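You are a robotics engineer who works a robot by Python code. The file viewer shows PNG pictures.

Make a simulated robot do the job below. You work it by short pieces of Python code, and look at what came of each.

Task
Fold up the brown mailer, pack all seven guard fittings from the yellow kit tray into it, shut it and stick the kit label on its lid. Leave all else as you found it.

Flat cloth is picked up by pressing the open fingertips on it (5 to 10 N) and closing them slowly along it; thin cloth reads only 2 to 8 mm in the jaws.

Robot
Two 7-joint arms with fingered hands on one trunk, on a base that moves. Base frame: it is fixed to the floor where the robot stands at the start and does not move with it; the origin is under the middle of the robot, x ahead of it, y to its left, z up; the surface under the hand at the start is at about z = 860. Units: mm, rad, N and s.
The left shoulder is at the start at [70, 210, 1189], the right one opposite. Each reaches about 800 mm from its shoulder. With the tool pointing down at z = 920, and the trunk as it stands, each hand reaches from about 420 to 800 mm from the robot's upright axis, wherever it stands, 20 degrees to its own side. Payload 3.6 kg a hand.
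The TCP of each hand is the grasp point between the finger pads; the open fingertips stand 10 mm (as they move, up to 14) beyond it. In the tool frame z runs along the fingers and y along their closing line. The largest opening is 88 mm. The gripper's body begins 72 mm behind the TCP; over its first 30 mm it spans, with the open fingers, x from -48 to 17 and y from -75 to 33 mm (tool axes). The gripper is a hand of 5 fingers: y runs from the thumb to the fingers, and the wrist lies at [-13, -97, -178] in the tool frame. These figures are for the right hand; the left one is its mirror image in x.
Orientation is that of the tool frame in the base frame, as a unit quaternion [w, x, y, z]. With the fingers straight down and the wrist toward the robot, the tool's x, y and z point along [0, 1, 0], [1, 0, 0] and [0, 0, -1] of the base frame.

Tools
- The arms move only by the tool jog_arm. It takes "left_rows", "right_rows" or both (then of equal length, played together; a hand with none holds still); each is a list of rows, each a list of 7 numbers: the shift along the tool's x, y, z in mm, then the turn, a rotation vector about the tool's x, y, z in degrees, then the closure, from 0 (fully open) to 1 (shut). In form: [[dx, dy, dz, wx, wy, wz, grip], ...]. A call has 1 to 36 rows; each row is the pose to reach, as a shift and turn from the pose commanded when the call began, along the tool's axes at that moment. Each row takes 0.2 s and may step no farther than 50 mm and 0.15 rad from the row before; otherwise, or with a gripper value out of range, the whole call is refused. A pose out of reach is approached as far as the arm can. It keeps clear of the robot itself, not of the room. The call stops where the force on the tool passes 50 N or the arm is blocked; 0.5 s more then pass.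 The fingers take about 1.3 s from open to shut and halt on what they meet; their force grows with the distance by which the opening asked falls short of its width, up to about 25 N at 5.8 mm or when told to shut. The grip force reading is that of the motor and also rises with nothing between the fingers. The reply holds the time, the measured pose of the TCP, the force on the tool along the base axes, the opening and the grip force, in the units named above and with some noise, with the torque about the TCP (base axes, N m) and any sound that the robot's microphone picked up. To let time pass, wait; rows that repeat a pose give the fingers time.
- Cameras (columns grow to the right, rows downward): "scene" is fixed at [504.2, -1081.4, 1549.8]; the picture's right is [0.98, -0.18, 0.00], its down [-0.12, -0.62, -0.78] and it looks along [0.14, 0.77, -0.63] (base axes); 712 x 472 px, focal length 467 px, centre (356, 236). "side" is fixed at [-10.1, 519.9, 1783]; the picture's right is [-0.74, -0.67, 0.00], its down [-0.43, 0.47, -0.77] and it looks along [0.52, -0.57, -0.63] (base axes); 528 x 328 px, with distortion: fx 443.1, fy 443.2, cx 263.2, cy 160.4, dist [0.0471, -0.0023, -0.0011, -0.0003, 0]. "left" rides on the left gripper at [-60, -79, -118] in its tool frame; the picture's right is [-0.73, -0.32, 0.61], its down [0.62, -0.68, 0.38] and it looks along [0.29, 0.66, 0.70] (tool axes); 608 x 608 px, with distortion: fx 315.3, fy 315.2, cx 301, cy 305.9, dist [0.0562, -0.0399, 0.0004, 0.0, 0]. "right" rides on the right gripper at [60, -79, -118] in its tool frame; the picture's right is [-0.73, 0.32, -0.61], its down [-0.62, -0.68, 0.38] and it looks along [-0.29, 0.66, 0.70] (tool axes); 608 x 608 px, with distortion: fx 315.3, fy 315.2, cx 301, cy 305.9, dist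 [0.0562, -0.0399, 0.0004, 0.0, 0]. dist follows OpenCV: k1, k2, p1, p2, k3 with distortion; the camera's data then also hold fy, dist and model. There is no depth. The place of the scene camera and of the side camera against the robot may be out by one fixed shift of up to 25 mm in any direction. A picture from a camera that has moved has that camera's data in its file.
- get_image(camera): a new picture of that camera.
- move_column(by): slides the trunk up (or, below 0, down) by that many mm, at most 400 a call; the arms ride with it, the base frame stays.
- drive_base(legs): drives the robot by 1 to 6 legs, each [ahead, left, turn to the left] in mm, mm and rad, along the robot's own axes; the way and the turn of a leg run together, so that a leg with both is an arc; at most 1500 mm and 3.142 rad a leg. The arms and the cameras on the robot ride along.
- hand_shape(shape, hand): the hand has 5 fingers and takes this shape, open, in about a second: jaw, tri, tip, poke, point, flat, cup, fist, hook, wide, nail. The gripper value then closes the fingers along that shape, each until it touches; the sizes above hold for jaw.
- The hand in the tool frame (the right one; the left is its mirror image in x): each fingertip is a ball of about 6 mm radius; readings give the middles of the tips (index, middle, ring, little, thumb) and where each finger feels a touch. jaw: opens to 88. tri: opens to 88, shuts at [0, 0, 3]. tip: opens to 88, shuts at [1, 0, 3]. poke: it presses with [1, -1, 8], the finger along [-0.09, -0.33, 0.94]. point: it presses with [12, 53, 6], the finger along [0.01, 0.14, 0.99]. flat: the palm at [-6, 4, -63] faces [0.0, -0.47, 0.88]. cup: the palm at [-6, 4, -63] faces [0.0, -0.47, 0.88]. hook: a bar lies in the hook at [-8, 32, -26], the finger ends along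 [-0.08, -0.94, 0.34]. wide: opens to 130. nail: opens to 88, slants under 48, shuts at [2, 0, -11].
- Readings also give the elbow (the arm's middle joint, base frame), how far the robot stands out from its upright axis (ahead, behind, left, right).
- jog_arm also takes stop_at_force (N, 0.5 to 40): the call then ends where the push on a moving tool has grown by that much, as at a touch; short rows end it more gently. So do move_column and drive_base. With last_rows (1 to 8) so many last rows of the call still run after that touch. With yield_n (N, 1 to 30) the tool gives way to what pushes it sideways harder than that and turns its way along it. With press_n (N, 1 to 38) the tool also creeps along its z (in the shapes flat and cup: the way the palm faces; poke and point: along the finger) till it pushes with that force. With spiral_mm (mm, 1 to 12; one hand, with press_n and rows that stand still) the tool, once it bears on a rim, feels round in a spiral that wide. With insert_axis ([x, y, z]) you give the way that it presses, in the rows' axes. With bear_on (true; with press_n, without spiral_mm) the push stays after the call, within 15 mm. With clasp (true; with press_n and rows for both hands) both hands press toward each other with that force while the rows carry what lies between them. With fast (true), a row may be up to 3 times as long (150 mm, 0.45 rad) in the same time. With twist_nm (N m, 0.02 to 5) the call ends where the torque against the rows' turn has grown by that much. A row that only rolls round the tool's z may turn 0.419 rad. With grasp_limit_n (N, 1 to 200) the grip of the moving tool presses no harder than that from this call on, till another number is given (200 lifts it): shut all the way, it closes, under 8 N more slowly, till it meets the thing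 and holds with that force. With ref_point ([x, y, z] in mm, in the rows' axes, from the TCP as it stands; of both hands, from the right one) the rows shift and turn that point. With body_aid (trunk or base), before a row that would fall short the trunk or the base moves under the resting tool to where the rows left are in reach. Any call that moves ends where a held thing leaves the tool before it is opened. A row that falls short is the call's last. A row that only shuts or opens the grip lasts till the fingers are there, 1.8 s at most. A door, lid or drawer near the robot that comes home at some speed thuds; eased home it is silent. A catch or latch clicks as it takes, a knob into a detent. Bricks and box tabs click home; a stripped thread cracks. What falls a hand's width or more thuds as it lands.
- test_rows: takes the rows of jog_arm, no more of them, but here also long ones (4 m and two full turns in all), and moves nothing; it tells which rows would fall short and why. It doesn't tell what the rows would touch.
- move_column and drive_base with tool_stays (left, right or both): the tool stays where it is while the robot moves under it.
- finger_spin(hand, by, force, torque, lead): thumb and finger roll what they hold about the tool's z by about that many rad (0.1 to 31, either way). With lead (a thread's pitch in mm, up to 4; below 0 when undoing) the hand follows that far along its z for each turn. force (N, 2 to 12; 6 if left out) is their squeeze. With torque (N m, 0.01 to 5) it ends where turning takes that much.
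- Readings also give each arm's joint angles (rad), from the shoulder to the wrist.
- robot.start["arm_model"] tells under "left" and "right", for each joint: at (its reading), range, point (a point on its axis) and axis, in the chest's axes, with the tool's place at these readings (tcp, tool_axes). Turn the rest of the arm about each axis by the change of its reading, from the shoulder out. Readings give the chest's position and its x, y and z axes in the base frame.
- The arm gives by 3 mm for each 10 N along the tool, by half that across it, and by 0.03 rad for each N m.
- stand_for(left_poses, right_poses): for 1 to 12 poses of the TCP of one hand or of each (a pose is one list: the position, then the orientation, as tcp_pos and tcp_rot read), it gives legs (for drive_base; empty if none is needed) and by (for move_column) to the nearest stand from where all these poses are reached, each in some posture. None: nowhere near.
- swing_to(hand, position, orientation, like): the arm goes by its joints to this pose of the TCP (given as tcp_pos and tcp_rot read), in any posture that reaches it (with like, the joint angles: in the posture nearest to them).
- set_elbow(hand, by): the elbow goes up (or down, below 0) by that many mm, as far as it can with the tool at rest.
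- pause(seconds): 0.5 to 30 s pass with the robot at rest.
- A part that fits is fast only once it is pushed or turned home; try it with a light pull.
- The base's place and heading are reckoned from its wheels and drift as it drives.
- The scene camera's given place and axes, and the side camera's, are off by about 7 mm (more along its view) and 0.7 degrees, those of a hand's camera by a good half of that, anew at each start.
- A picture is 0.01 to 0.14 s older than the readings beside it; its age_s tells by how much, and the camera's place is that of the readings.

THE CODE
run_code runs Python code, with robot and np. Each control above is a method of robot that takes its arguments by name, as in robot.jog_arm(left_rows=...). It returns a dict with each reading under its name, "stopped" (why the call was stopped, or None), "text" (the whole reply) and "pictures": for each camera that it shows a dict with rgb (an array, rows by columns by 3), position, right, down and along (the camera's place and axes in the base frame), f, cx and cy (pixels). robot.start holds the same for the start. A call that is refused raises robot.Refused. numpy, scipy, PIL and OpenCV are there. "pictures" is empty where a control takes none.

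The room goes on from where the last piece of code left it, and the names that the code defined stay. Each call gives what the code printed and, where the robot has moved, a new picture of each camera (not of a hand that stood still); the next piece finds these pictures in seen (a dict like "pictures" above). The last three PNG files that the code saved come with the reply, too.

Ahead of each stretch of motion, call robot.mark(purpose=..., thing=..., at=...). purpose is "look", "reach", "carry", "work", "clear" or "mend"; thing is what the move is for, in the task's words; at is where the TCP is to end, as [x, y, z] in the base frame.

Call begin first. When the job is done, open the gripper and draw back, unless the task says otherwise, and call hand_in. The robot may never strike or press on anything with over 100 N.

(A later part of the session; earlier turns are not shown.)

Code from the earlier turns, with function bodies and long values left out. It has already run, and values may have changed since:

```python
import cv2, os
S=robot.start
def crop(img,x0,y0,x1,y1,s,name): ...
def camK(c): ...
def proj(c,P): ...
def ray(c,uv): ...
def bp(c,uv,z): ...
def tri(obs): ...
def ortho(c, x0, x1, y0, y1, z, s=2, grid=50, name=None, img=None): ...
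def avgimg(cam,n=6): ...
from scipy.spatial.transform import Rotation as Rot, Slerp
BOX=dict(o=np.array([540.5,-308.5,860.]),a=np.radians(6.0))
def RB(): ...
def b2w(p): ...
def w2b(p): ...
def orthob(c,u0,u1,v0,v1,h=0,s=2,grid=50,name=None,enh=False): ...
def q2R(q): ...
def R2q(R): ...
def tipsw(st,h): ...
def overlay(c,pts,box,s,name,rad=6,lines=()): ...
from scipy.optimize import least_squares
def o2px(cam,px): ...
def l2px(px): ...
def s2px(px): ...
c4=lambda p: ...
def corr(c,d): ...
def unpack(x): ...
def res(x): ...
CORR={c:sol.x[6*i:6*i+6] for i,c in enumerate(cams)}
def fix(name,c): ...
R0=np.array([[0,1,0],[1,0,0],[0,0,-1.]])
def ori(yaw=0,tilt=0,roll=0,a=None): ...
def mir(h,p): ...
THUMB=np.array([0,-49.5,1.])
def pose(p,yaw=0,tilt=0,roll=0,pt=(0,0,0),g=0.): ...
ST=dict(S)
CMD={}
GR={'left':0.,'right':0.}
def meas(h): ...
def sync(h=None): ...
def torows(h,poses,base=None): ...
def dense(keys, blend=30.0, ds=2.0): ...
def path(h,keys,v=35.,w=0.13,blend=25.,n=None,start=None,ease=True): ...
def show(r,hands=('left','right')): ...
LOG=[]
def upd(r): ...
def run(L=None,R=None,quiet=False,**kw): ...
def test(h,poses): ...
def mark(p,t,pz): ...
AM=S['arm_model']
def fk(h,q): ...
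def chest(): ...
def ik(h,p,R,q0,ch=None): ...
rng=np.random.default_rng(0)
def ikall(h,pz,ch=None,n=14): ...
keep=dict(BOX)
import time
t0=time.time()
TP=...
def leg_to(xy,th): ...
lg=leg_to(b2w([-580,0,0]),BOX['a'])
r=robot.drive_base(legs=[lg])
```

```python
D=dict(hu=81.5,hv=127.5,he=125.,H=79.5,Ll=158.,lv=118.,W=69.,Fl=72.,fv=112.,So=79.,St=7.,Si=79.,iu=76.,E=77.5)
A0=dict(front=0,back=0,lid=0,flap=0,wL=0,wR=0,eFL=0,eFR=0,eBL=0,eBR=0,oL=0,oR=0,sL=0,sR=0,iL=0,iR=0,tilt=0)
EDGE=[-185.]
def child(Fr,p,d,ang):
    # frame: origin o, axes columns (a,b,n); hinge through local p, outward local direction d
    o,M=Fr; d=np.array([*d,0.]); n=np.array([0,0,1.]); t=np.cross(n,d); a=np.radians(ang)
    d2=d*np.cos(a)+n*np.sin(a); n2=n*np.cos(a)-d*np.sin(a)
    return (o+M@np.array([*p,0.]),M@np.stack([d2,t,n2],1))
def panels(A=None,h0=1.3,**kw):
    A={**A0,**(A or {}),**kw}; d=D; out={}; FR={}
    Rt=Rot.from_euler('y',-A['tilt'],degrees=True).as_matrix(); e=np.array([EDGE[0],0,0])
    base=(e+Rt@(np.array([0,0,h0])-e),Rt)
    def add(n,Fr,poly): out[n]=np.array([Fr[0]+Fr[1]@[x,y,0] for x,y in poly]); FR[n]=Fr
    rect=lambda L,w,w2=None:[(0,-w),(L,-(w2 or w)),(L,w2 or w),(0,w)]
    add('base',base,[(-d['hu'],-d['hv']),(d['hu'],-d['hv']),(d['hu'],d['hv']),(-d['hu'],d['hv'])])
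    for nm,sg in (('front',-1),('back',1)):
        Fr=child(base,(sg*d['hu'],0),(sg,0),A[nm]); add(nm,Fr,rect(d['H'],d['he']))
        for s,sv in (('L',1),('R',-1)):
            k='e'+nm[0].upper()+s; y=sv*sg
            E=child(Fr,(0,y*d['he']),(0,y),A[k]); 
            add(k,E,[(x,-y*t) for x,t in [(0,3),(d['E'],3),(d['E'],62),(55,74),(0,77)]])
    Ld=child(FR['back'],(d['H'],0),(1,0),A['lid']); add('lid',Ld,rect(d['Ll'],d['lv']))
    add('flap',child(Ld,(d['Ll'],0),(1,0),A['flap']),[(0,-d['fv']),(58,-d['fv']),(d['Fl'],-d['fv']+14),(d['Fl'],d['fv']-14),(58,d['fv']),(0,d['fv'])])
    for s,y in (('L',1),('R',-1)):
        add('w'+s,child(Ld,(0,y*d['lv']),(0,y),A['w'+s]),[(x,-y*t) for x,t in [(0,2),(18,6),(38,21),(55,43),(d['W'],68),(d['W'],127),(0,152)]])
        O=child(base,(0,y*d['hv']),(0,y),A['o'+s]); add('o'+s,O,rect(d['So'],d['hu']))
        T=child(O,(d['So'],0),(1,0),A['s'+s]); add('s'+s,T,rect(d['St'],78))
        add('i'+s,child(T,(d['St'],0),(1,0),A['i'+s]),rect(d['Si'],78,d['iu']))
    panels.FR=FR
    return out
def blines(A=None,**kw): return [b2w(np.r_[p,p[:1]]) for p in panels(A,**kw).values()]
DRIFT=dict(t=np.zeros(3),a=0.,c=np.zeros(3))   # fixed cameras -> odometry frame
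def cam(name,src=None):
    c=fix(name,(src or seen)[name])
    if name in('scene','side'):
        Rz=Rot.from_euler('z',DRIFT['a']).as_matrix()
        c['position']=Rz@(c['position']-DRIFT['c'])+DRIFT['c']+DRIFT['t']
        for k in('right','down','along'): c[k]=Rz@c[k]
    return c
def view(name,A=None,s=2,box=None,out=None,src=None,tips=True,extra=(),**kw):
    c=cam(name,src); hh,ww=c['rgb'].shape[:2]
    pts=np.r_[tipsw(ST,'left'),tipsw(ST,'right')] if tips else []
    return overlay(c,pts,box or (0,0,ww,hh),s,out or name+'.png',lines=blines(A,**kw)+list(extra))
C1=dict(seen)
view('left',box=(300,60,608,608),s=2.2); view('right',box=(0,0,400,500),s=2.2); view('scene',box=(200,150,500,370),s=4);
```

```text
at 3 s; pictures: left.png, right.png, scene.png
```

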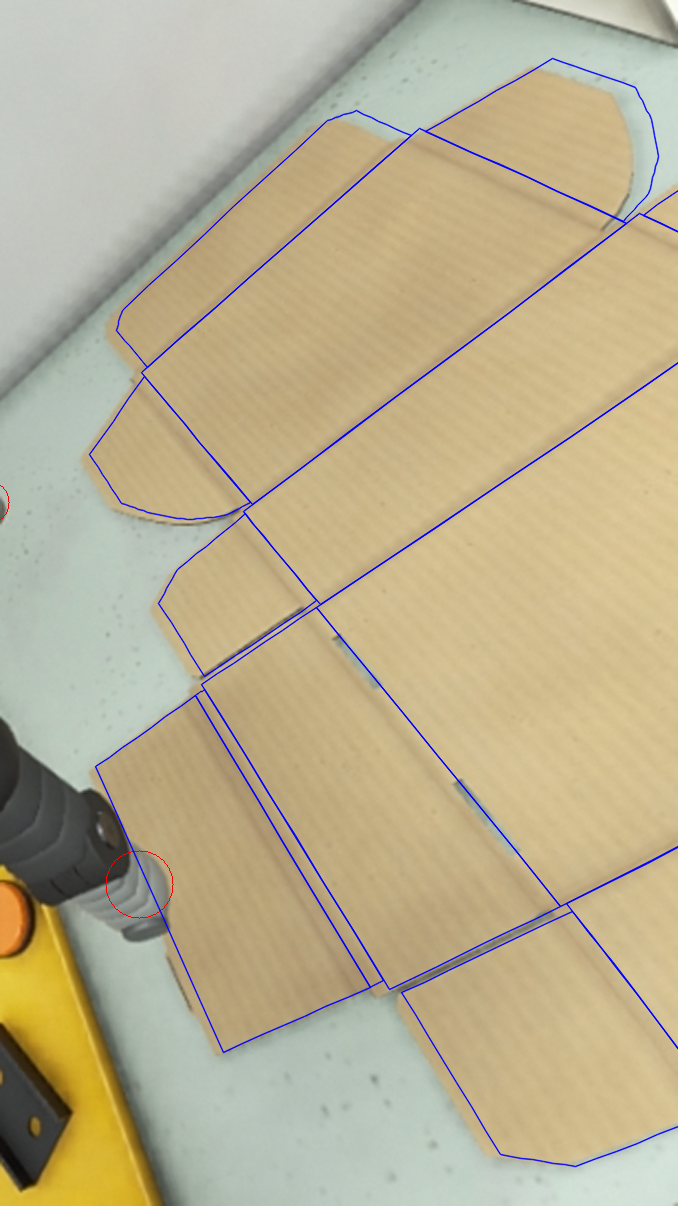

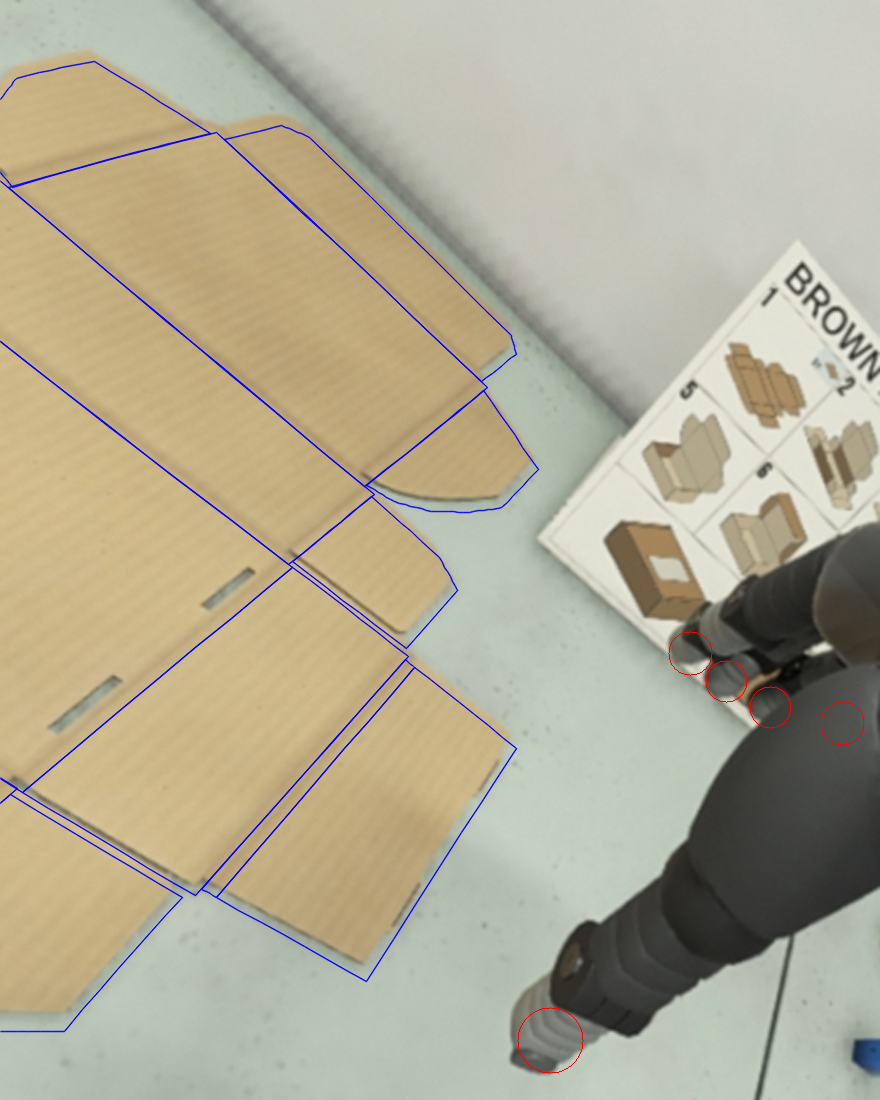

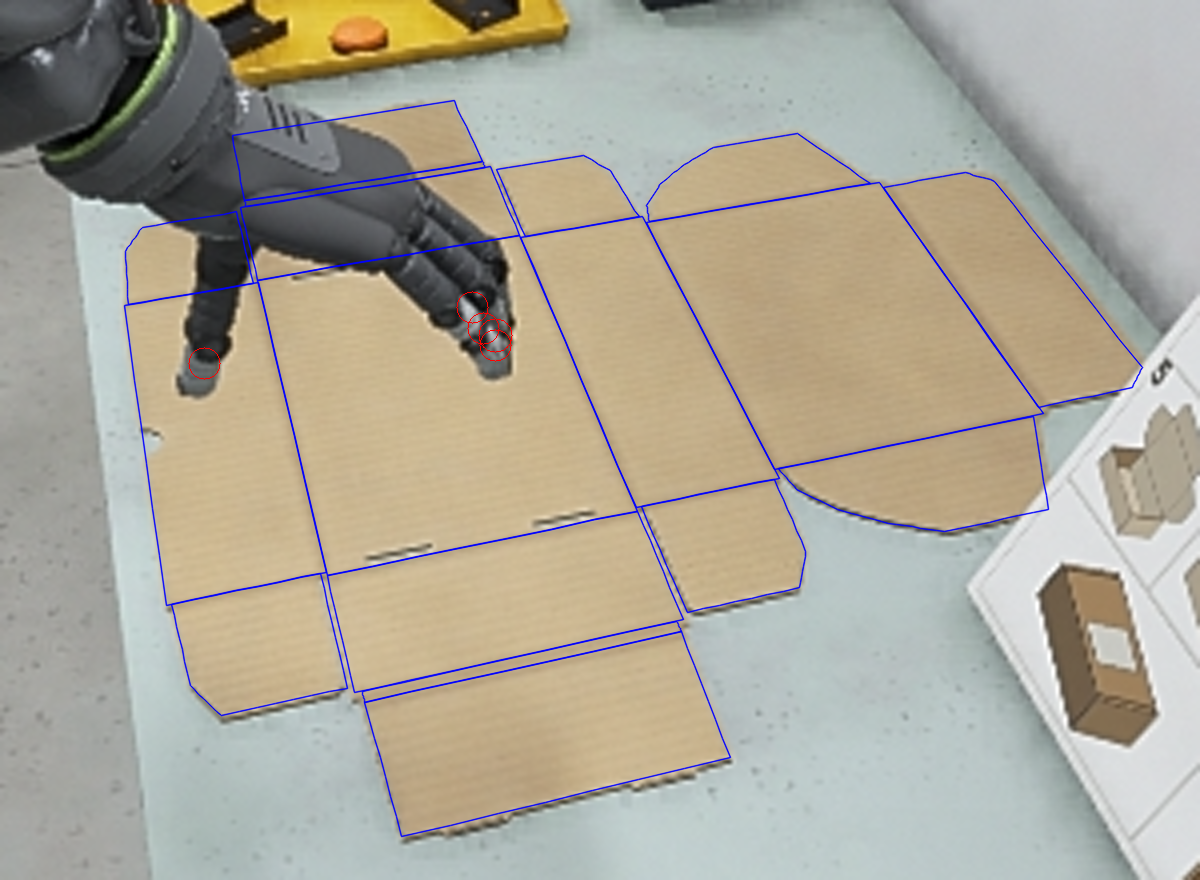

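```python
C1={k:avgimg(k,4) for k in ['scene','side','left','right']}
orthob(cam('right',C1),-200,430,-320,320,2,2,name='a.png',enh=True)
orthob(cam('left',C1),-200,430,-320,320,2,2,name='b.png',enh=True);
```

```text
at 3 s; pictures: a.png, b.png
```

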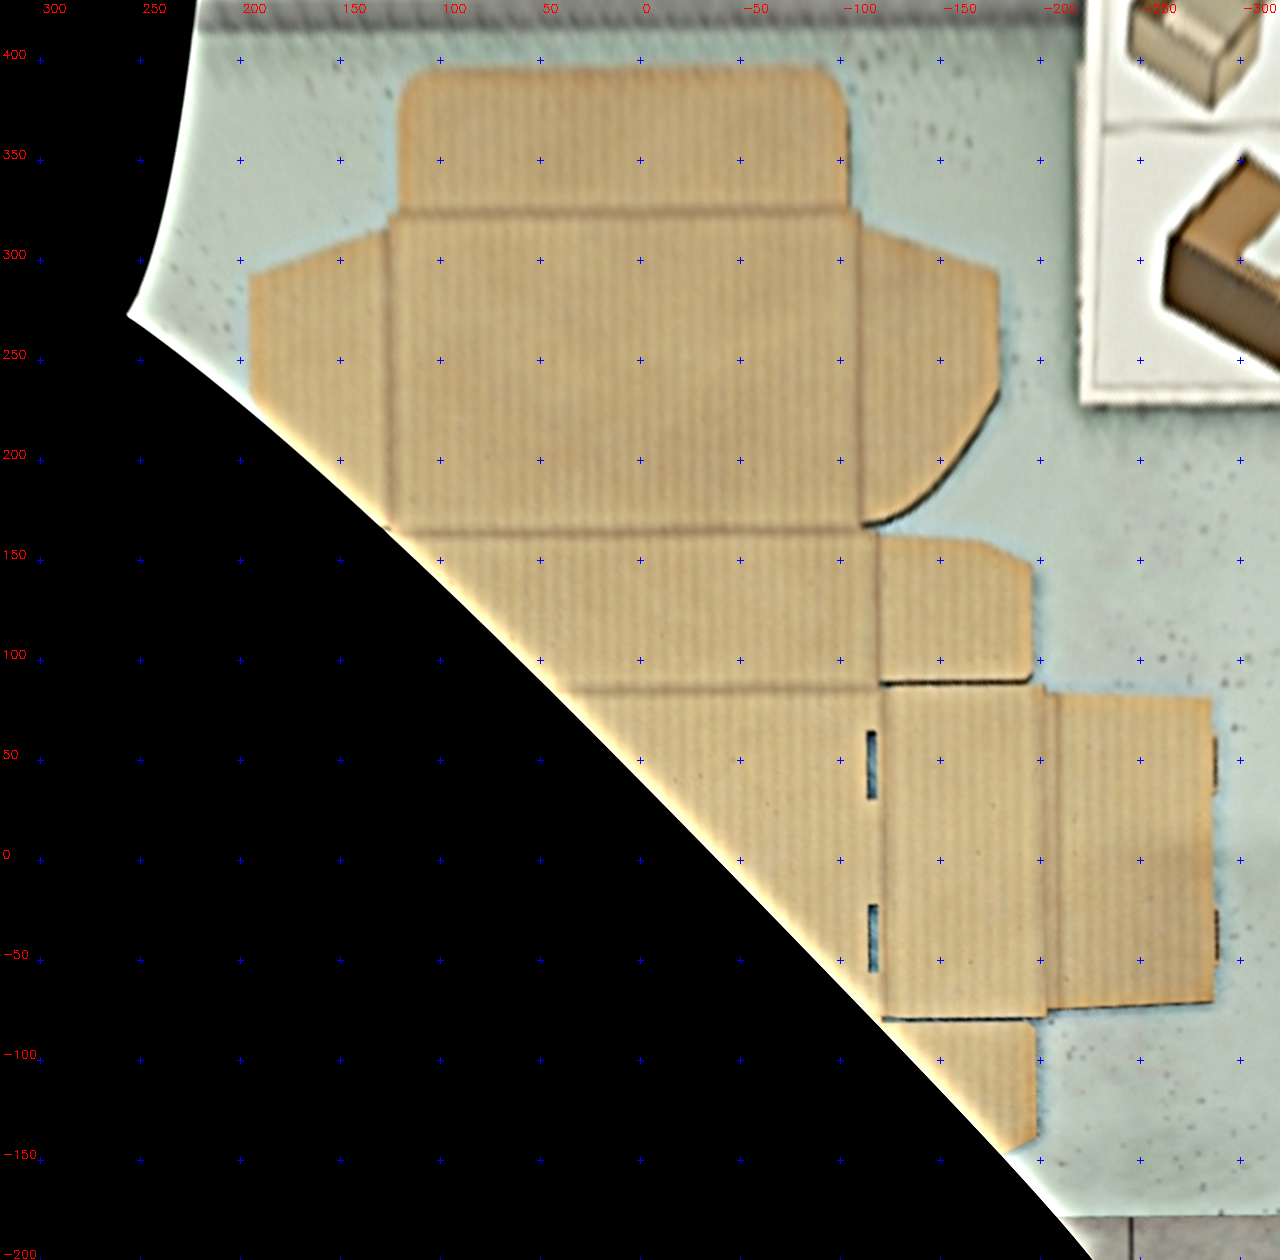

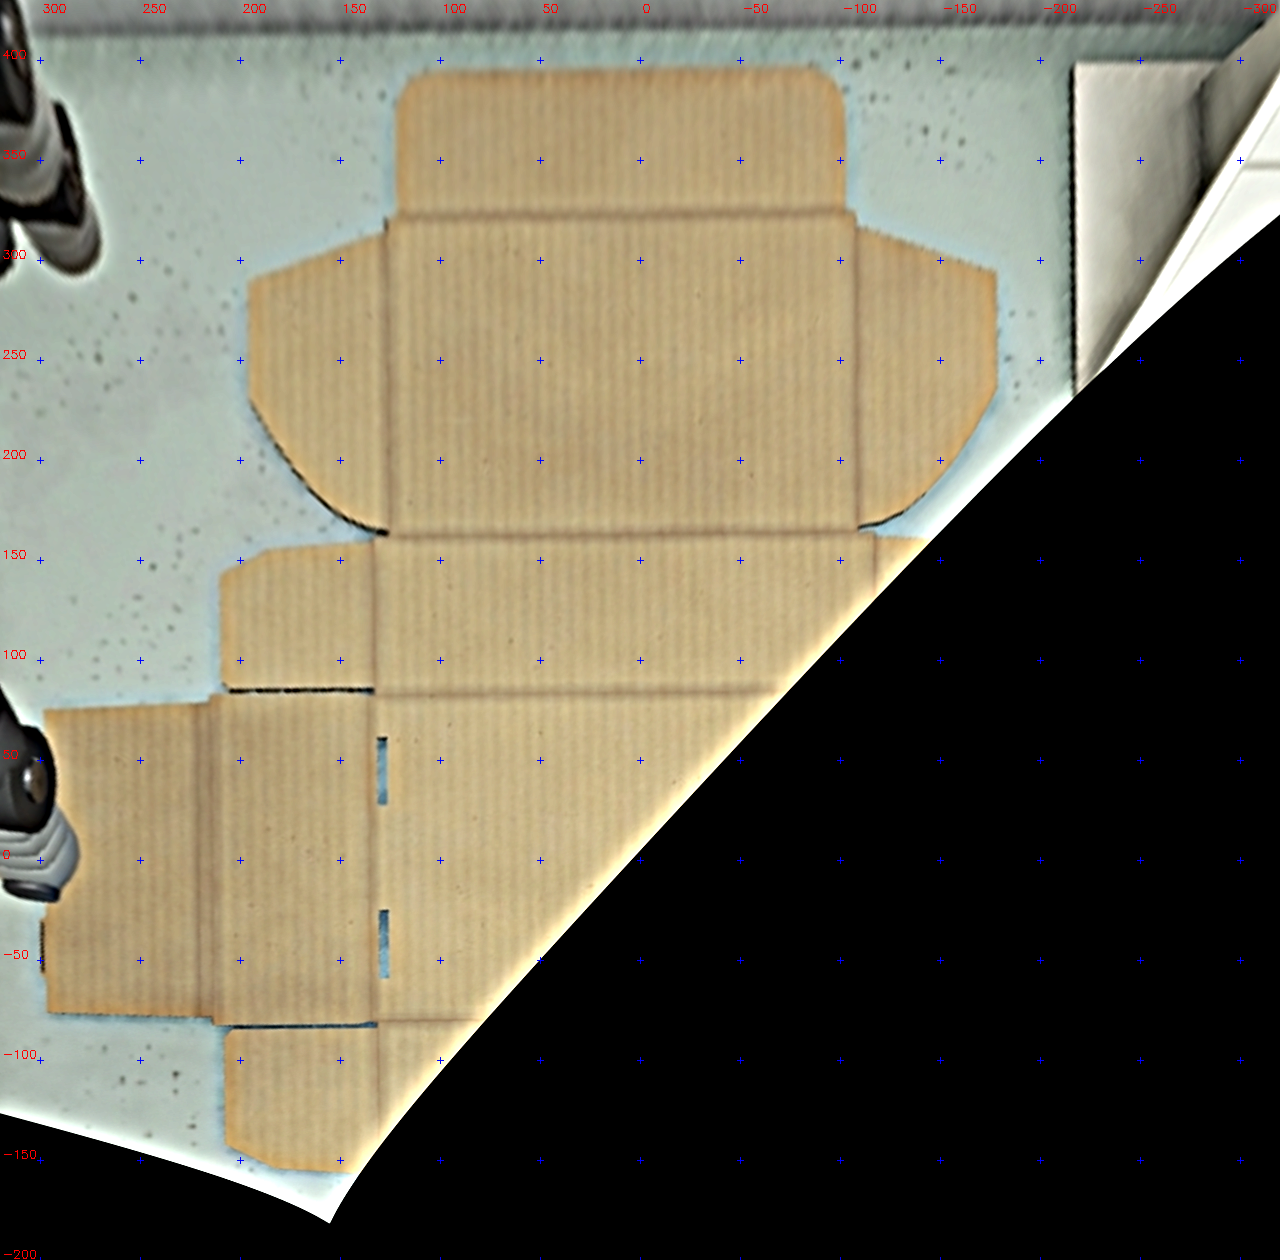

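```python
o_old=BOX['o'].copy(); BOX['o']=b2w([2.7,6.2,0]); BOX['a']=np.radians(6.5)
DRIFT.update(t=BOX['o']-o_old,a=np.radians(.5),c=o_old)
TAB=dict(o=BOX['o'].copy(),a=BOX['a'])
D.update(hu=82.,hv=127.7,he=125.5,H=79.,Ll=160.5,lv=117.5,W=69.5,Fl=72.5,So=80.8,St=6.5,Si=77.5); EDGE[0]=-183.
FT=np.array([-5,89,-17.])
def orif(yaw,pitch,roll,h='right'):
    # flat hand: fingers' heading, their slope, and roll about them (thumb down +)
    Rm=ori(yaw,28-pitch); f=Rm@[0,.88,.47]; f/=np.linalg.norm(f)
    return Rot.from_rotvec(f*np.radians(-roll if h=='right' else roll)).as_matrix()@Rm
def posef(p,yaw,pitch,roll,h='right',g=0.):
    R=orif(yaw,pitch,roll,h); return (b2w(p)-R@mir(h,FT),R,g)
s1=np.array([-62,0,0.]); s2=np.array([-148,0,0.])
TP=[('pre',pose([-170,-190,110],35,25,pt=THUMB)),('front-',pose(s1+[-175,-90,0],25,50,pt=THUMB)),('front0',pose(s1+[-144,-80,-24],25,50,pt=THUMB)),('front1',pose(s1+[-56,-80,62],25,50,pt=THUMB)),
('wing0',posef(s2+[200,-90,12],65,20,0)),('wing45',posef(s2+[170,-90,88],65,15,40)),('wing120',posef(s2+[20,-90,110],65,20,60)),
('earF',pose(s2+[-95,-185,35],30,10,g=1)),('earB',pose(s2+[95,-185,35],60,0,g=1)),
('side0',pose(s2+[-58,-278,-20],70,40,pt=THUMB)),('side1',pose(s2+[-20,-135,150],80,45,pt=THUMB)),('lock',pose(s2+[0,-120,30],90,0))]
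cp,cR=chest()
for nm,pz in TP:
    print(nm,'wrist',w2b(pz[0]+pz[1]@[-13,-97,-178]).round(),'cam',w2b(pz[0]+pz[1]@[60,-79,-118]).round())
    for dz in (40,120):
        o=[x for x in ikall('right',pz,(cp+[0,0,dz],cR),4) if x[0][1]<1.7 and abs(x[0][4])<2]
        for q,m,pts in o[:1]: print('   ',dz,q,round(m,2),'elb',w2b(pts[3]).round())
```

```text
pre wrist [-260. -269.  252.] cam [-268. -185.  205.]
    40 [ 0.57  1.31 -0.97  2.37  0.41 -0.54  0.85] 0.14 elb [-435. -499.  294.]
    120 [-0.15  0.76 -0.24  2.21  0.71 -0.67 -0.03] 0.3 elb [-511. -416.  222.]
front- wrist [-383. -173.   79.] cam [-362.  -82.   54.]
    40 [-0.16  0.83 -0.93  2.22  1.79  0.66 -1.41] 0.3 elb [-523. -420.  147.]
    120 [-0.03  0.77 -1.13  1.91 -1.63 -0.76  2.08] 0.6 elb [-499. -405.  213.]
front0 wrist [-352. -163.   55.] cam [-331.  -72.   30.]
    40 [-0.32  0.55 -0.62  2.08 -1.42 -0.32  1.67] 0.44 elb [-566. -356.  107.]
    120 [-0.26  0.49 -0.68  1.75  1.06  0.4  -0.8 ] 0.76 elb [-554. -337.  175.]
front1 wrist [-264. -163.  141.] cam [-243.  -72.  116.]
    40 [ 0.49  0.86 -1.2   2.15 -0.82 -0.75  1.61] 0.36 elb [-391. -423.  181.]
    120 [-0.08  0.46 -0.57  1.9  -0.99 -0.22  1.33] 0.61 elb [-502. -331.  168.]
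wing0 wrist [ -28. -281.  146.] cam [ -83. -226.   89.]
    40 [ 1.11  0.7  -1.53  1.16 -1.05  0.66  2.03] 0.76 elb [-277. -384.  259.]
    120 [ 0.92  0.52 -1.36  0.83 -1.02  0.71  1.76] 0.7 elb [-279. -338.  286.]
wing45 wrist [ -97. -277.  196.] cam [-113. -246.  106.]
    40 [ 0.9   0.92 -1.2   1.65 -1.74  0.44  2.03] 0.86 elb [-335. -437.  251.]
    120 [ 0.84  0.83 -1.32  1.45 -1.5   0.28  1.71] 1.06 elb [-329. -417.  306.]
wing120 wrist [-257. -265.  225.] cam [-250. -255.  129.]
    40 [ 0.56  1.27 -1.05  2.32  0.45 -0.49 -0.52] 0.2 elb [-430. -495.  281.]
    120 [-0.09  0.85 -0.41  2.13  0.74 -0.56 -1.28] 0.38 elb [-497. -433.  240.]
earF wrist [-346. -259.  193.] cam [-358. -182.  137.]
    40 [ 0.11  1.35 -0.91  2.5   0.08 -0.73  1.02] 0.01 elb [-477. -504.  286.]
    120 [-0.54  0.61 -0.15  2.27  0.47 -0.75 -0.07] 0.25 elb [-610. -383.  219.]
earB wrist [ -90. -276.  213.] cam [-144. -223.  153.]
    40 [ 1.05  0.94 -1.35  1.65  1.53 -0.79 -0.47] 0.62 elb [-324. -440.  275.]
    120 [ 0.82  0.83 -1.23  1.47  1.48 -0.73 -0.63] 0.68 elb [-330. -416.  304.]
side0 wrist [-246. -425.   87.] cam [-296. -351.   52.]
    120 [ 0.34  1.1  -1.17  1.39 -0.07  0.91  0.74] 0.5 elb [-439. -471.  302.]
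side1 wrist [-183. -295.  243.] cam [-245. -228.  213.]
    40 [ 0.87  1.22 -1.2   2.07 -0.37  0.56  1.51] 0.45 elb [-397. -488.  296.]
    120 [ 0.27  0.95 -0.62  1.91 -0.82  0.76  1.66] 0.6 elb [-431. -449.  272.]
lock wrist [-135. -217.  208.] cam [-208. -199.  148.]
    40 [ 1.18  0.92 -1.6   1.86 -1.43  0.81  2.32] 0.61 elb [-311. -436.  291.]
    120 [ 0.89  0.83 -1.44  1.68 -1.53  0.8   2.18] 0.61 elb [-324. -416.  311.]
at 3 s; pictures: none, as the robot has not moved
```

```python
h1=pose([40,80,11])
mark('reach','brown mailer',h1)
r=robot.move_column(by=110); upd(r); sync()
Lp=path('left',[pose([35,85,90]),pose([40,80,20])],v=45)
test('left',Lp)
r=run(L=Lp)
r=run(L=path('left',[pose([40,80,4])],v=3,ease=False),stop_at_force=5)
print(w2b(tipsw(ST,'left')))
```

```text
every row is in reach
left fingertips at the last pose, as now bent (base frame): [[622.0, -213.0, 877.0], [622.0, -199.0, 876.0], [620.0, -185.0, 879.0], [616.0, -172.0, 895.0], [523.0, -219.0, 878.0]]
t 8.0 stopped: None
left tcp [38.67 78.44 21.3 ] err [-1.33 -1.56  1.3 ] 0.2 F [-0.03 -0.3   0.6 ] w 87.9 gf 0.1 elb [-221.  285.  351.] q [ 1.3   0.33 -1.96  1.25  0.69 -0.81  1.48]
  > left joints allow a turn about the tool's z of: [0.524, -1.222]
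t 9.5 stopped: stopped in row 5 (left hand): the force on the tool changed by as much as was asked; the commanded pose now lies on the row's line, as far along as the tool got
left tcp [40.65 81.74 15.  ] err [0. 0. 0.] 0.0 F [0.23 0.28 2.4 ] w 87.7 gf 0.0 elb [-223.  286.  346.] q [ 1.28  0.33 -1.96  1.23  0.66 -0.8   1.48]
  > left_touch: [-, [8.6, 51.6, 10.4], -, -, -]
  > left joints allow a turn about the tool's z of: [0.524, -1.222]
  > stopped in row 5 (left hand): the force on the tool changed by as much as was asked; the commanded pose now lies on the row's line, as far along as the tool got
[[ 89.28  77.06  13.05]
 [ 90.35  90.56  12.13]
 [ 91.29 104.67  15.31]
 [ 88.25 117.09  30.47]
 [ -8.34  81.31  14.16]]
at 10 s; pictures: scene, right, left, side
```

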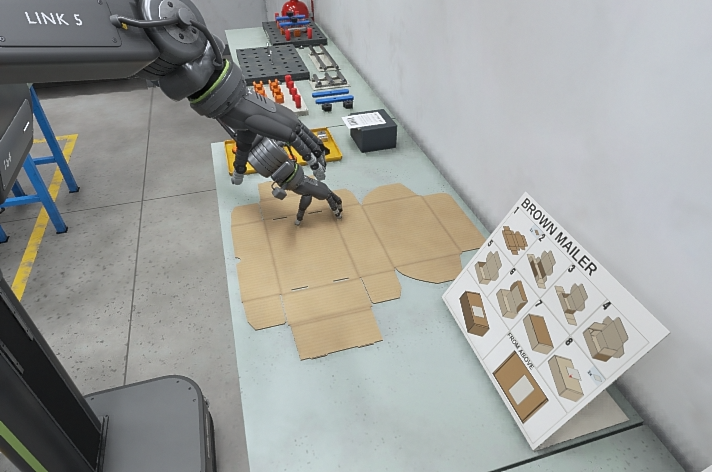

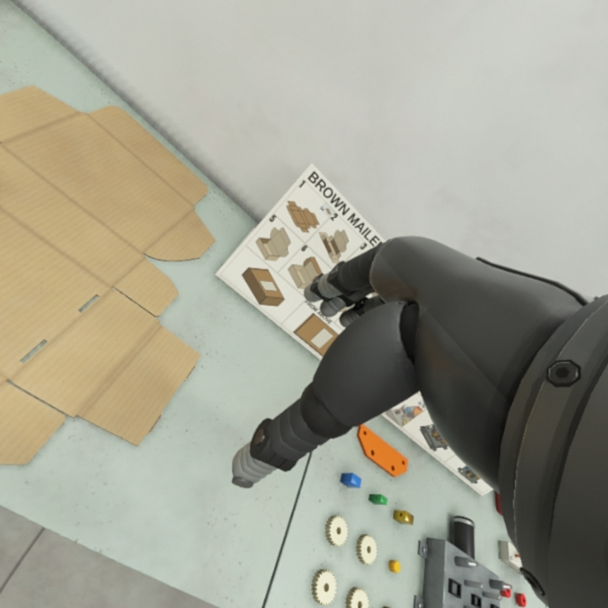

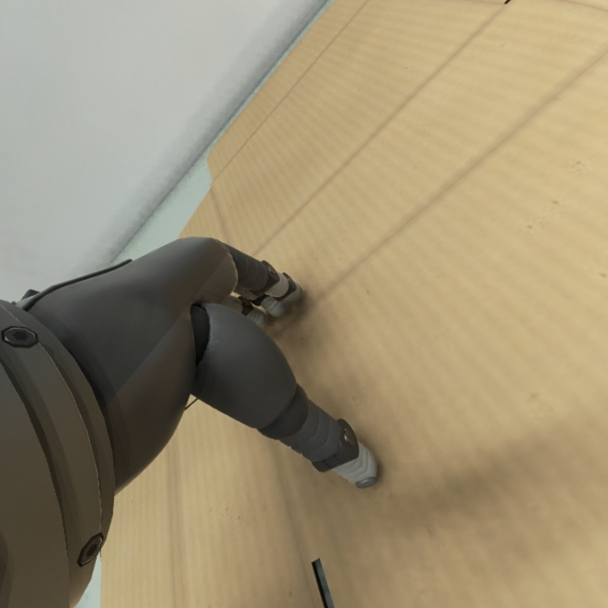

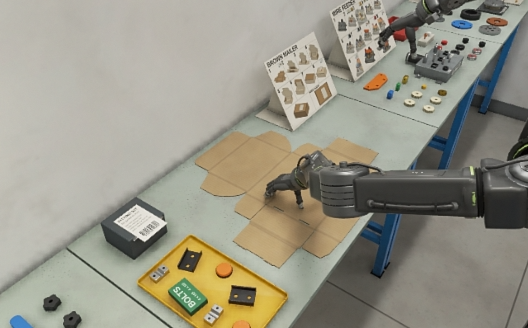

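```python
BOX['o'][2]=860.; TAB['o'][2]=860.
_fix0=fix
def fix(name,c):
    c=corr(c,CORR[name]); c['position']=c['position']+[0,0,2.]; return c
p,_=meas('left'); pb=w2b(p)
a=pose(pb+[0,0,-1.5],tilt=1.2); b=pose(pb+[-62,0,-1.5],tilt=1.2)
mark('work','brown mailer',b)
Lp=[a,a]+path('left',[b],v=14,start=a)
r=run(L=Lp,press_n=8,bear_on=True)
```

```text
t 11.8 stopped: None
left tcp [-22.36  79.96  10.7 ] err [0. 0. 0.] 0.0 F [2.48 0.52 8.1 ] w 80.7 gf 0.1 elb [-236.  319.  336.] q [ 1.24  0.45 -1.94  1.54  0.46 -0.97  1.65]
  > left_still pressing with: 8
  > left_touch: [-, [8.2, 55.2, 8.9], -, -, [0.0, -51.2, 6.2]]
  > left joints allow a turn about the tool's z of: [0.873, -1.571]
at 12 s; pictures: scene, left, side
```

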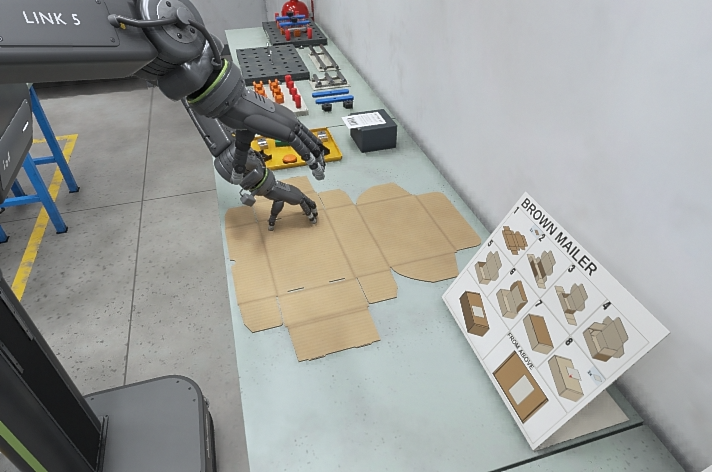

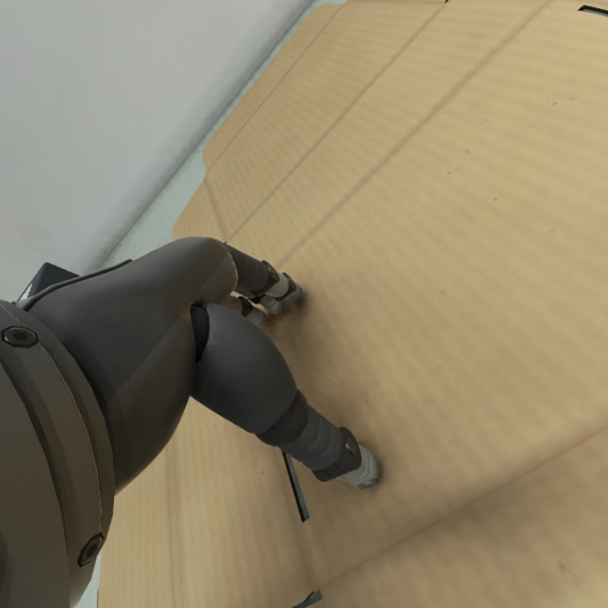

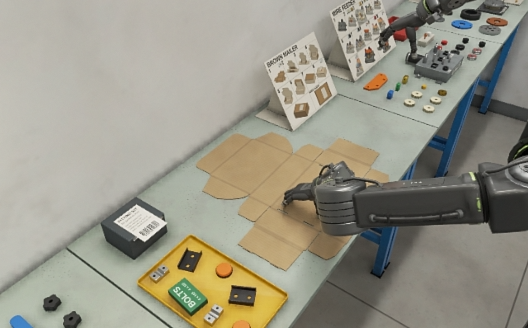

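```python
from scipy.optimize import minimize
def brown(rgb):
    f=rgb.astype(np.float32); s=f.sum(2)+1
    br=(f[...,0]-f[...,2])/s
    m=np.clip((br-0.02)/0.09,0,1)
    valid=(f.mean(2)>85)&(br<0.24)
    return m,valid
def rmask(c,polys,shape,ss=2):
    m=np.zeros((shape[0]*ss,shape[1]*ss),np.uint8); pos=np.array(c['position']); al=np.array(c['along'])
    for P in polys:
        P=np.r_[P,P[:1]]; pp=np.concatenate([np.linspace(a,b,8,endpoint=False) for a,b in zip(P[:-1],P[1:])])
        pp=pp[(pp-pos)@al>15]
        if len(pp)<3: continue
        q=np.clip((proj(c,pp)+.5)*ss-.5,-5000,5000)
        cv2.fillPoly(m,[np.round(q*16).astype(np.int32)],255,cv2.LINE_8,4)
    return cv2.resize(m,(shape[1],shape[0]),interpolation=cv2.INTER_AREA).astype(np.float32)/255
def fitbox(A,names=(),cams_=('scene','side'),x0=None,src=None,movebox=True,apply=True,step=6):
    cs=[cam(k,src) for k in cams_]; ms=[brown(c['rgb']) for c in cs]
    vs=[cv2.erode(v.astype(np.uint8),np.ones((2,2),np.uint8)).astype(np.float32) for m,v in ms]
    o,a=BOX['o'].copy(),BOX['a']; Rb=RB()
    def setx(x):
        if movebox: BOX['o']=o+Rb@[x[0],x[1],0]; BOX['a']=a+np.radians(x[2]/4); x=x[3:]
        return {**A,**dict(zip(names,x))}
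    def cost(x):
        AA=setx(x); polys=[b2w(p) for p in panels(AA).values()]
        return sum(float((((rmask(c,polys,m.shape)-m)**2)*v).sum()) for c,(m,_),v in zip(cs,ms,vs))
    x=np.r_[(x0 if x0 is not None else [0,0,0]) if movebox else [],[A.get(k,0) for k in names]].astype(float)
    for st in (step,2):
        x=minimize(cost,x,method='Nelder-Mead',options=dict(initial_simplex=np.r_[[x],x+st*np.eye(len(x))],xatol=.15,fatol=1,maxfev=250)).x
    AA=setx(x)
    if not apply: BOX['o'],BOX['a']=o,a
    e=(TAB['o']+Rot.from_euler('z',TAB['a']).as_matrix()@[-183,0,0]); EDGE[0]=w2b(e)[0]
    print('fit',x,'box in table frame',(BOX['o']-TAB['o'])@Rot.from_euler('z',TAB['a']).as_matrix(),round(np.degrees(BOX['a']-TAB['a']),2),'edge',round(EDGE[0],1))
    return AA
print('check on the unmoved blank'); fitbox({},src=C1,apply=False)
fitbox({},x0=[-25,0,0])
print(ST['left_fingertips'])
view('left',s=1.5); view('scene',box=(200,150,500,370),s=4);
```

```text
check on the unmoved blank
fit [ 0.13 -0.34 -0.17] box in table frame [0. 0. 0.] 0.0 edge -183.0
fit [-11.35  -1.67   5.76] box in table frame [-11.35  -1.67   0.  ] 1.44 edge -171.6
[[-4.8, 48.6, 2.3], [9.1, 52.0, 3.0], [22.8, 50.7, 0.0], [35.2, 47.8, -15.2], [0.1, -51.7, 0.5]]
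at 12 s; pictures: left.png, scene.png
```

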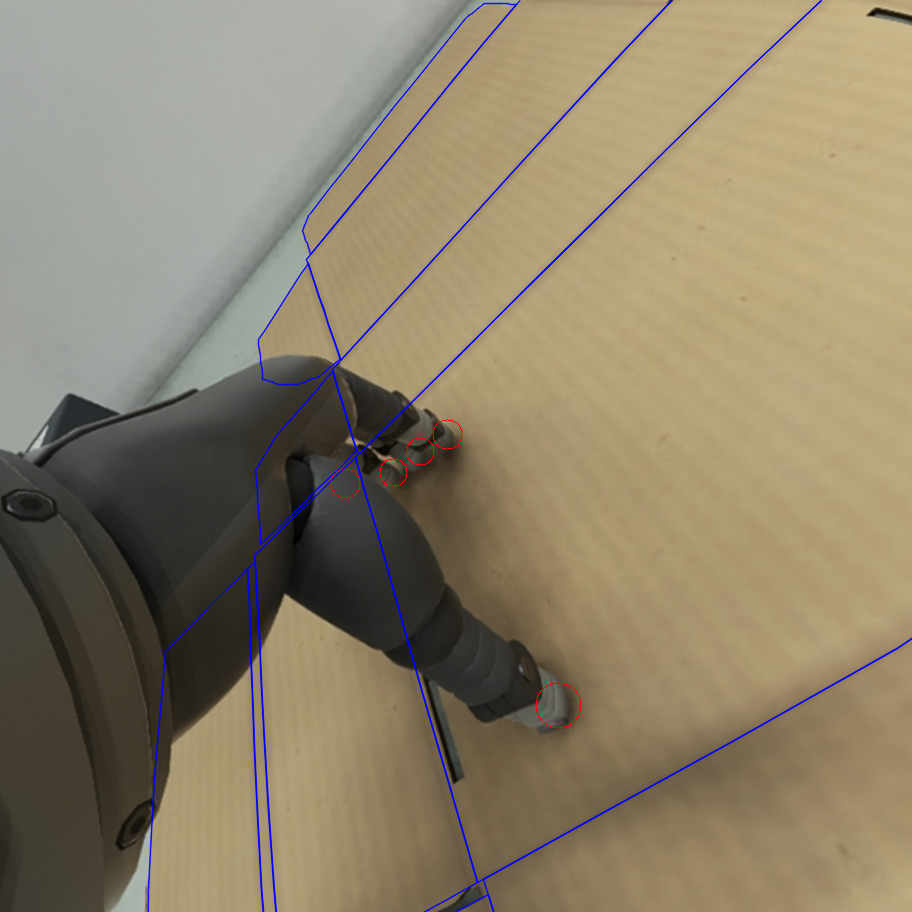

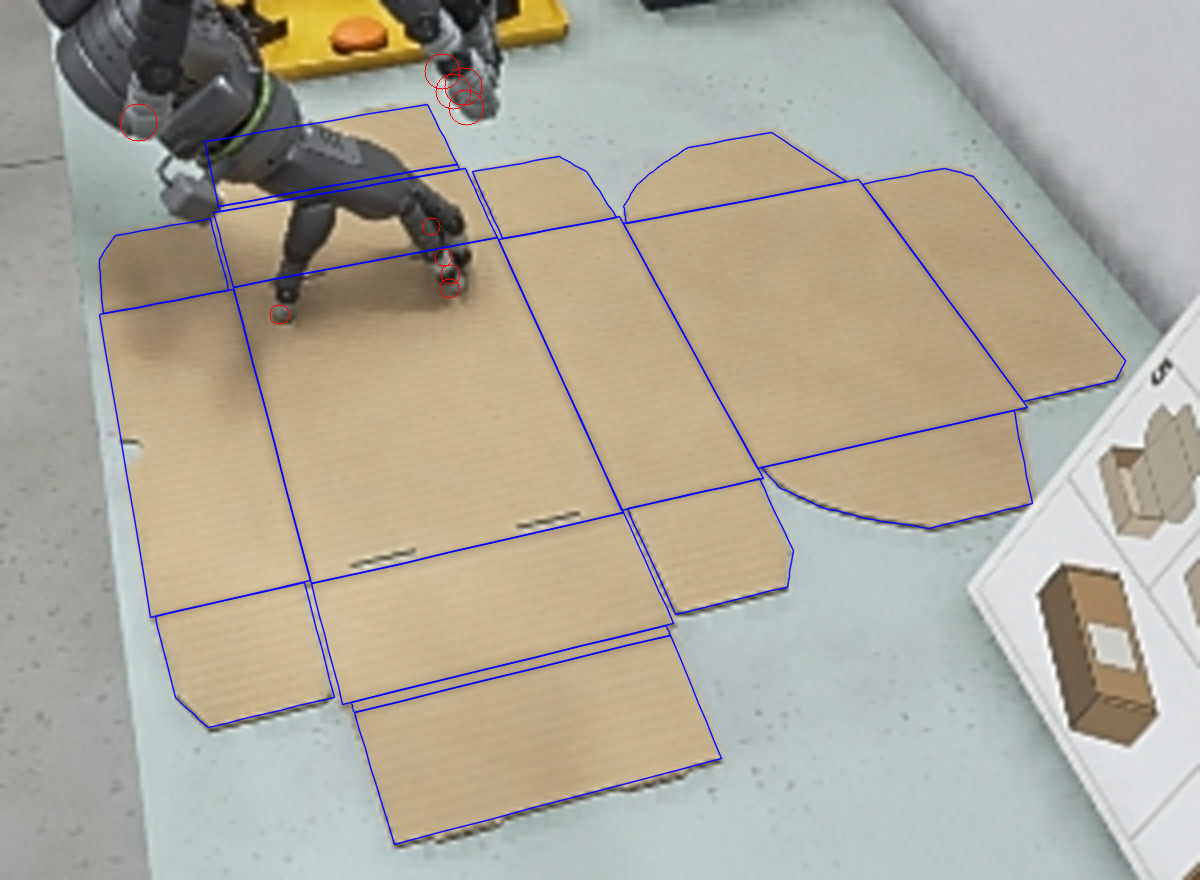

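```python
pz=posef([45,-100,110],45,30,0)
o=[x for x in ikall('right',pz,None,6) if x[0][1]<1.7 and abs(x[0][4])<2]
for q,m,pts in o: print(q,m,w2b(pts[3]))
q,e,pts=ik('right',pz[0],pz[1],np.array([1.0,0.8,-1.45,1.6,-1.0,0.0,1.6])); print(q,e,w2b(pts[3]))
mark('reach','brown mailer',pz)
r=robot.swing_to(hand='right',position=pz[0].tolist(),orientation=R2q(pz[1]),like=q.tolist()); upd(r); CMD['right']=(pz[0],pz[1]); show(r)
r=robot.hand_shape(shape='flat',hand='right'); upd(r); show(r); print(ST['right_fingertips'])
```

```text
[ 0.98  0.82 -1.26  1.63  1.21 -0.85 -0.06] 0.5588896167275772 [-308.09 -407.41  319.21]
[ 1.84  0.58 -2.56  1.61 -1.15  0.14  2.99] 2.676202356317213 [-240.04 -357.51  484.86]
t 16.8 stopped: None
left tcp [-9.73 82.8  12.1 ] err [-0.78  0.92  1.4 ] 0.2 F [-0.49 -0.64  8.9 ] w 77.5 gf 0.1 elb [-217.  327.  336.] q [ 1.25  0.45 -1.94  1.54  0.47 -0.98  1.65]
right tcp [ -21.68 -159.98   97.  ] err [ 0.16 -0.2   0.88] 0.2 F [ 0.48 -0.17  0.8 ] w 87.7 gf 0.0 elb [-325. -391.  280.] q [ 0.77  0.75 -0.94  1.64 -2.04  1.02  3.  ]
  > left_still pressing with: 8
  > left_touch: [-, [8.0, 52.6, 10.3], -, -, [-3.1, -50.1, 6.9]]
t 17.9 stopped: None
left tcp [-9.94 82.72 12.2 ] err [-0.99  0.85  1.5 ] 0.2 F [-1.27  0.28  8.4 ] w 77.6 gf 0.0 elb [-217.  327.  336.] q [ 1.24  0.45 -1.94  1.54  0.47 -0.98  1.65]
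right tcp [ -21.88 -159.95   97.  ] err [-0.03 -0.18  0.88] 0.2 F [ 0.1  -0.01 -0.3 ] w 0.2 gf 0.1 elb [-325. -391.  280.] q [ 0.77  0.75 -0.94  1.64 -2.04  1.02  3.  ]
  > left_still pressing with: 8
  > left_touch: [-, [7.5, 51.7, 10.4], -, -, [-2.8, -50.8, 7.3]]
[[10.1, 79.8, -18.9], [-8.8, 84.8, -12.1], [-25.9, 77.0, -15.1], [-45.3, 61.0, -26.9], [40.9, 44.1, -38.0]]
at 18 s; pictures: scene, right, left, side
```

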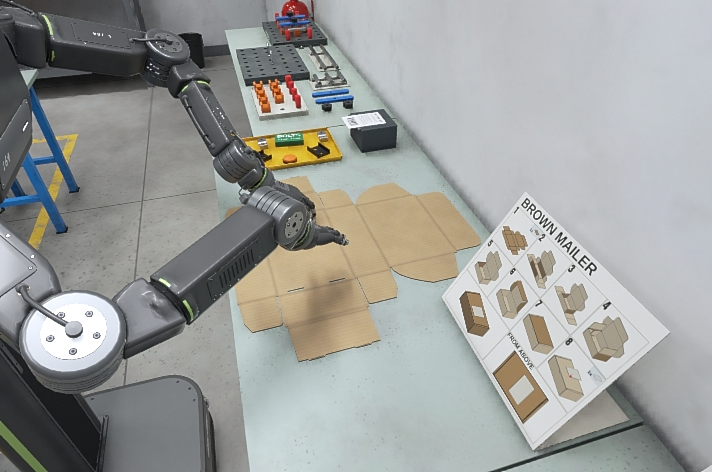

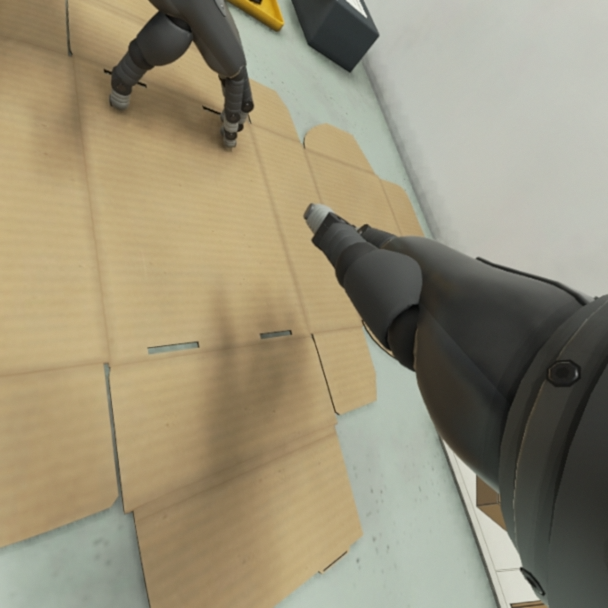

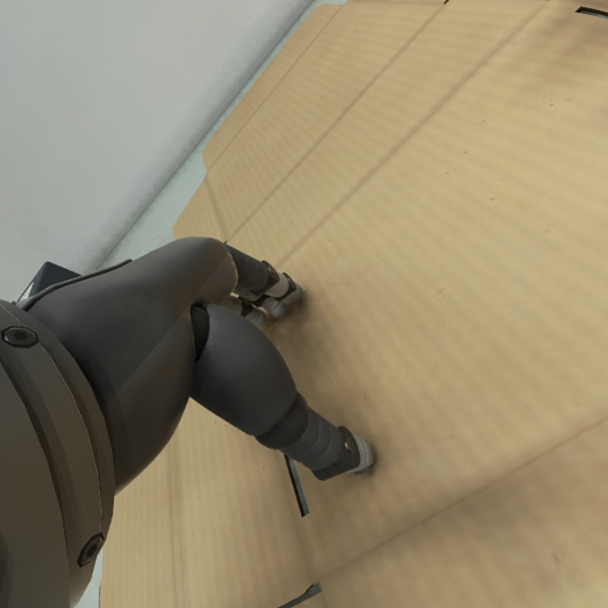

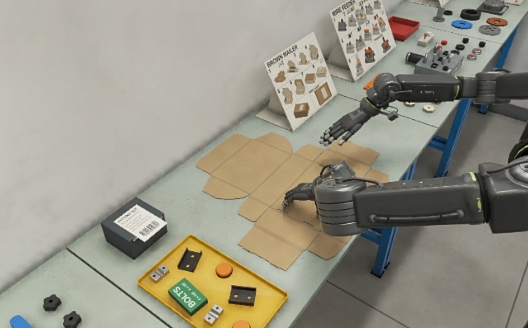

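```python
FT=np.array([-8.8,84.8,-12.1])
sync('left'); pb=w2b(meas('left')[0])
a=posef([30,-8,18],70,15,0)
Rp=path('right',[posef([32,-25,45],68,17,0),a],v=40)
chk=Rp+[posef([30,-8,7],70,15,0)]+path('right',[posef([-107,-8,7],70,15,0)],start=posef([30,-8,7],70,15,0))
test('right',chk)
```

```text
every row is in reach
right fingertips at the last pose, as now bent (base frame): [[408.0, -325.0, 874.0], [429.0, -321.0, 872.0], [445.0, -332.0, 874.0], [459.0, -357.0, 878.0], [377.0, -356.0, 885.0]]
at 20 s; pictures: scene, side
```

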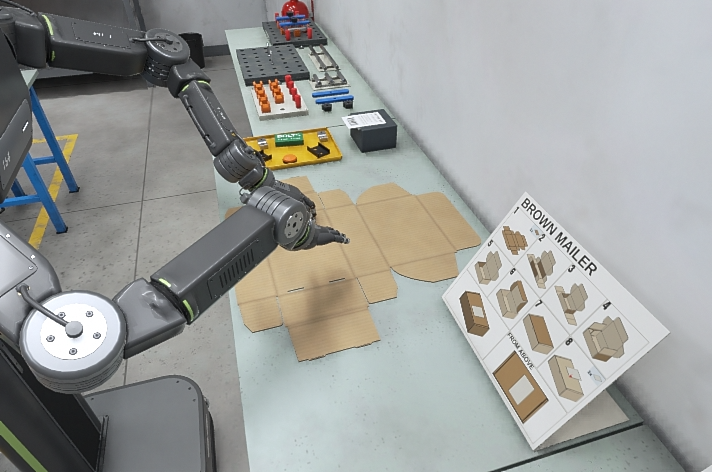

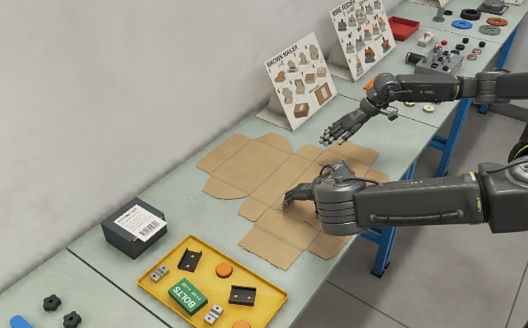

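```python
mark('reach','brown mailer',posef([30,-8,8],70,15,0))
Lp=[(CMD['left'][0],CMD['left'][1],0.)]*(len(Rp)-3)+path('left',[pose([-12,82,20],tilt=1.2)],n=3)
r=run(L=Lp,R=Rp)
r=run(R=path('right',[posef([30,-8,0],70,15,0)],v=3,ease=False),stop_at_force=5)
print(ST['right_fingertips'],w2b(tipsw(ST,'right')),ST['left_fingertips'])
```

```text
t 23.6 stopped: None
left tcp [-10.54  83.51  17.5 ] err [ 1.46  1.51 -2.5 ] 0.7 F [-0.32 -0.16  0.3 ] w 82.9 gf 0.0 elb [-219.  330.  339.] q [ 1.25  0.46 -1.93  1.57  0.48 -1.    1.66]
right tcp [ -6.55 -78.29 -14.6 ] err [-0.96  1.79 -1.73] 0.2 F [ 0.45  0.34 -0.7 ] w 0.2 gf 0.1 elb [-306. -303.  226.] q [ 0.68  0.42 -0.9   1.06 -1.54  0.84  1.94]
  > left joints allow a turn about the tool's z of: [0.873, -1.571]
  > right joints allow a turn about the tool's z of: [0.524, -0.698]
t 25.4 stopped: None
right tcp [ -5.96 -79.79 -30.1 ] err [-0.36  0.29  0.77] 0.3 F [ 0.5  -0.78  2.4 ] w 0.2 gf 0.0 elb [-307. -296.  220.] q [ 0.67  0.39 -0.89  0.98 -1.5   0.83  1.86]
  > right_touch: [-, [-10.0, 88.9, -15.0], [-27.8, 80.6, -15.8], -, -]
  > right joints allow a turn about the tool's z of: [0.349, -0.524]
[[9.7, 82.8, -20.4], [-8.8, 90.1, -17.9], [-27.5, 81.6, -20.2], [-46.4, 64.1, -30.4], [34.2, 49.2, -38.6]] [[ 11.29  -5.16   8.63]
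 [ 31.3   -4.33   7.77]
 [ 45.82 -19.03   8.  ]
 [ 56.92 -43.73  13.87]
 [-24.37 -31.33  18.82]] [[-4.8, 48.6, 2.3], [9.8, 51.2, 2.8], [22.8, 50.7, 0.0], [35.2, 47.8, -15.2], [-0.2, -50.5, 1.0]]
at 25 s; pictures: scene, right, left, side
```

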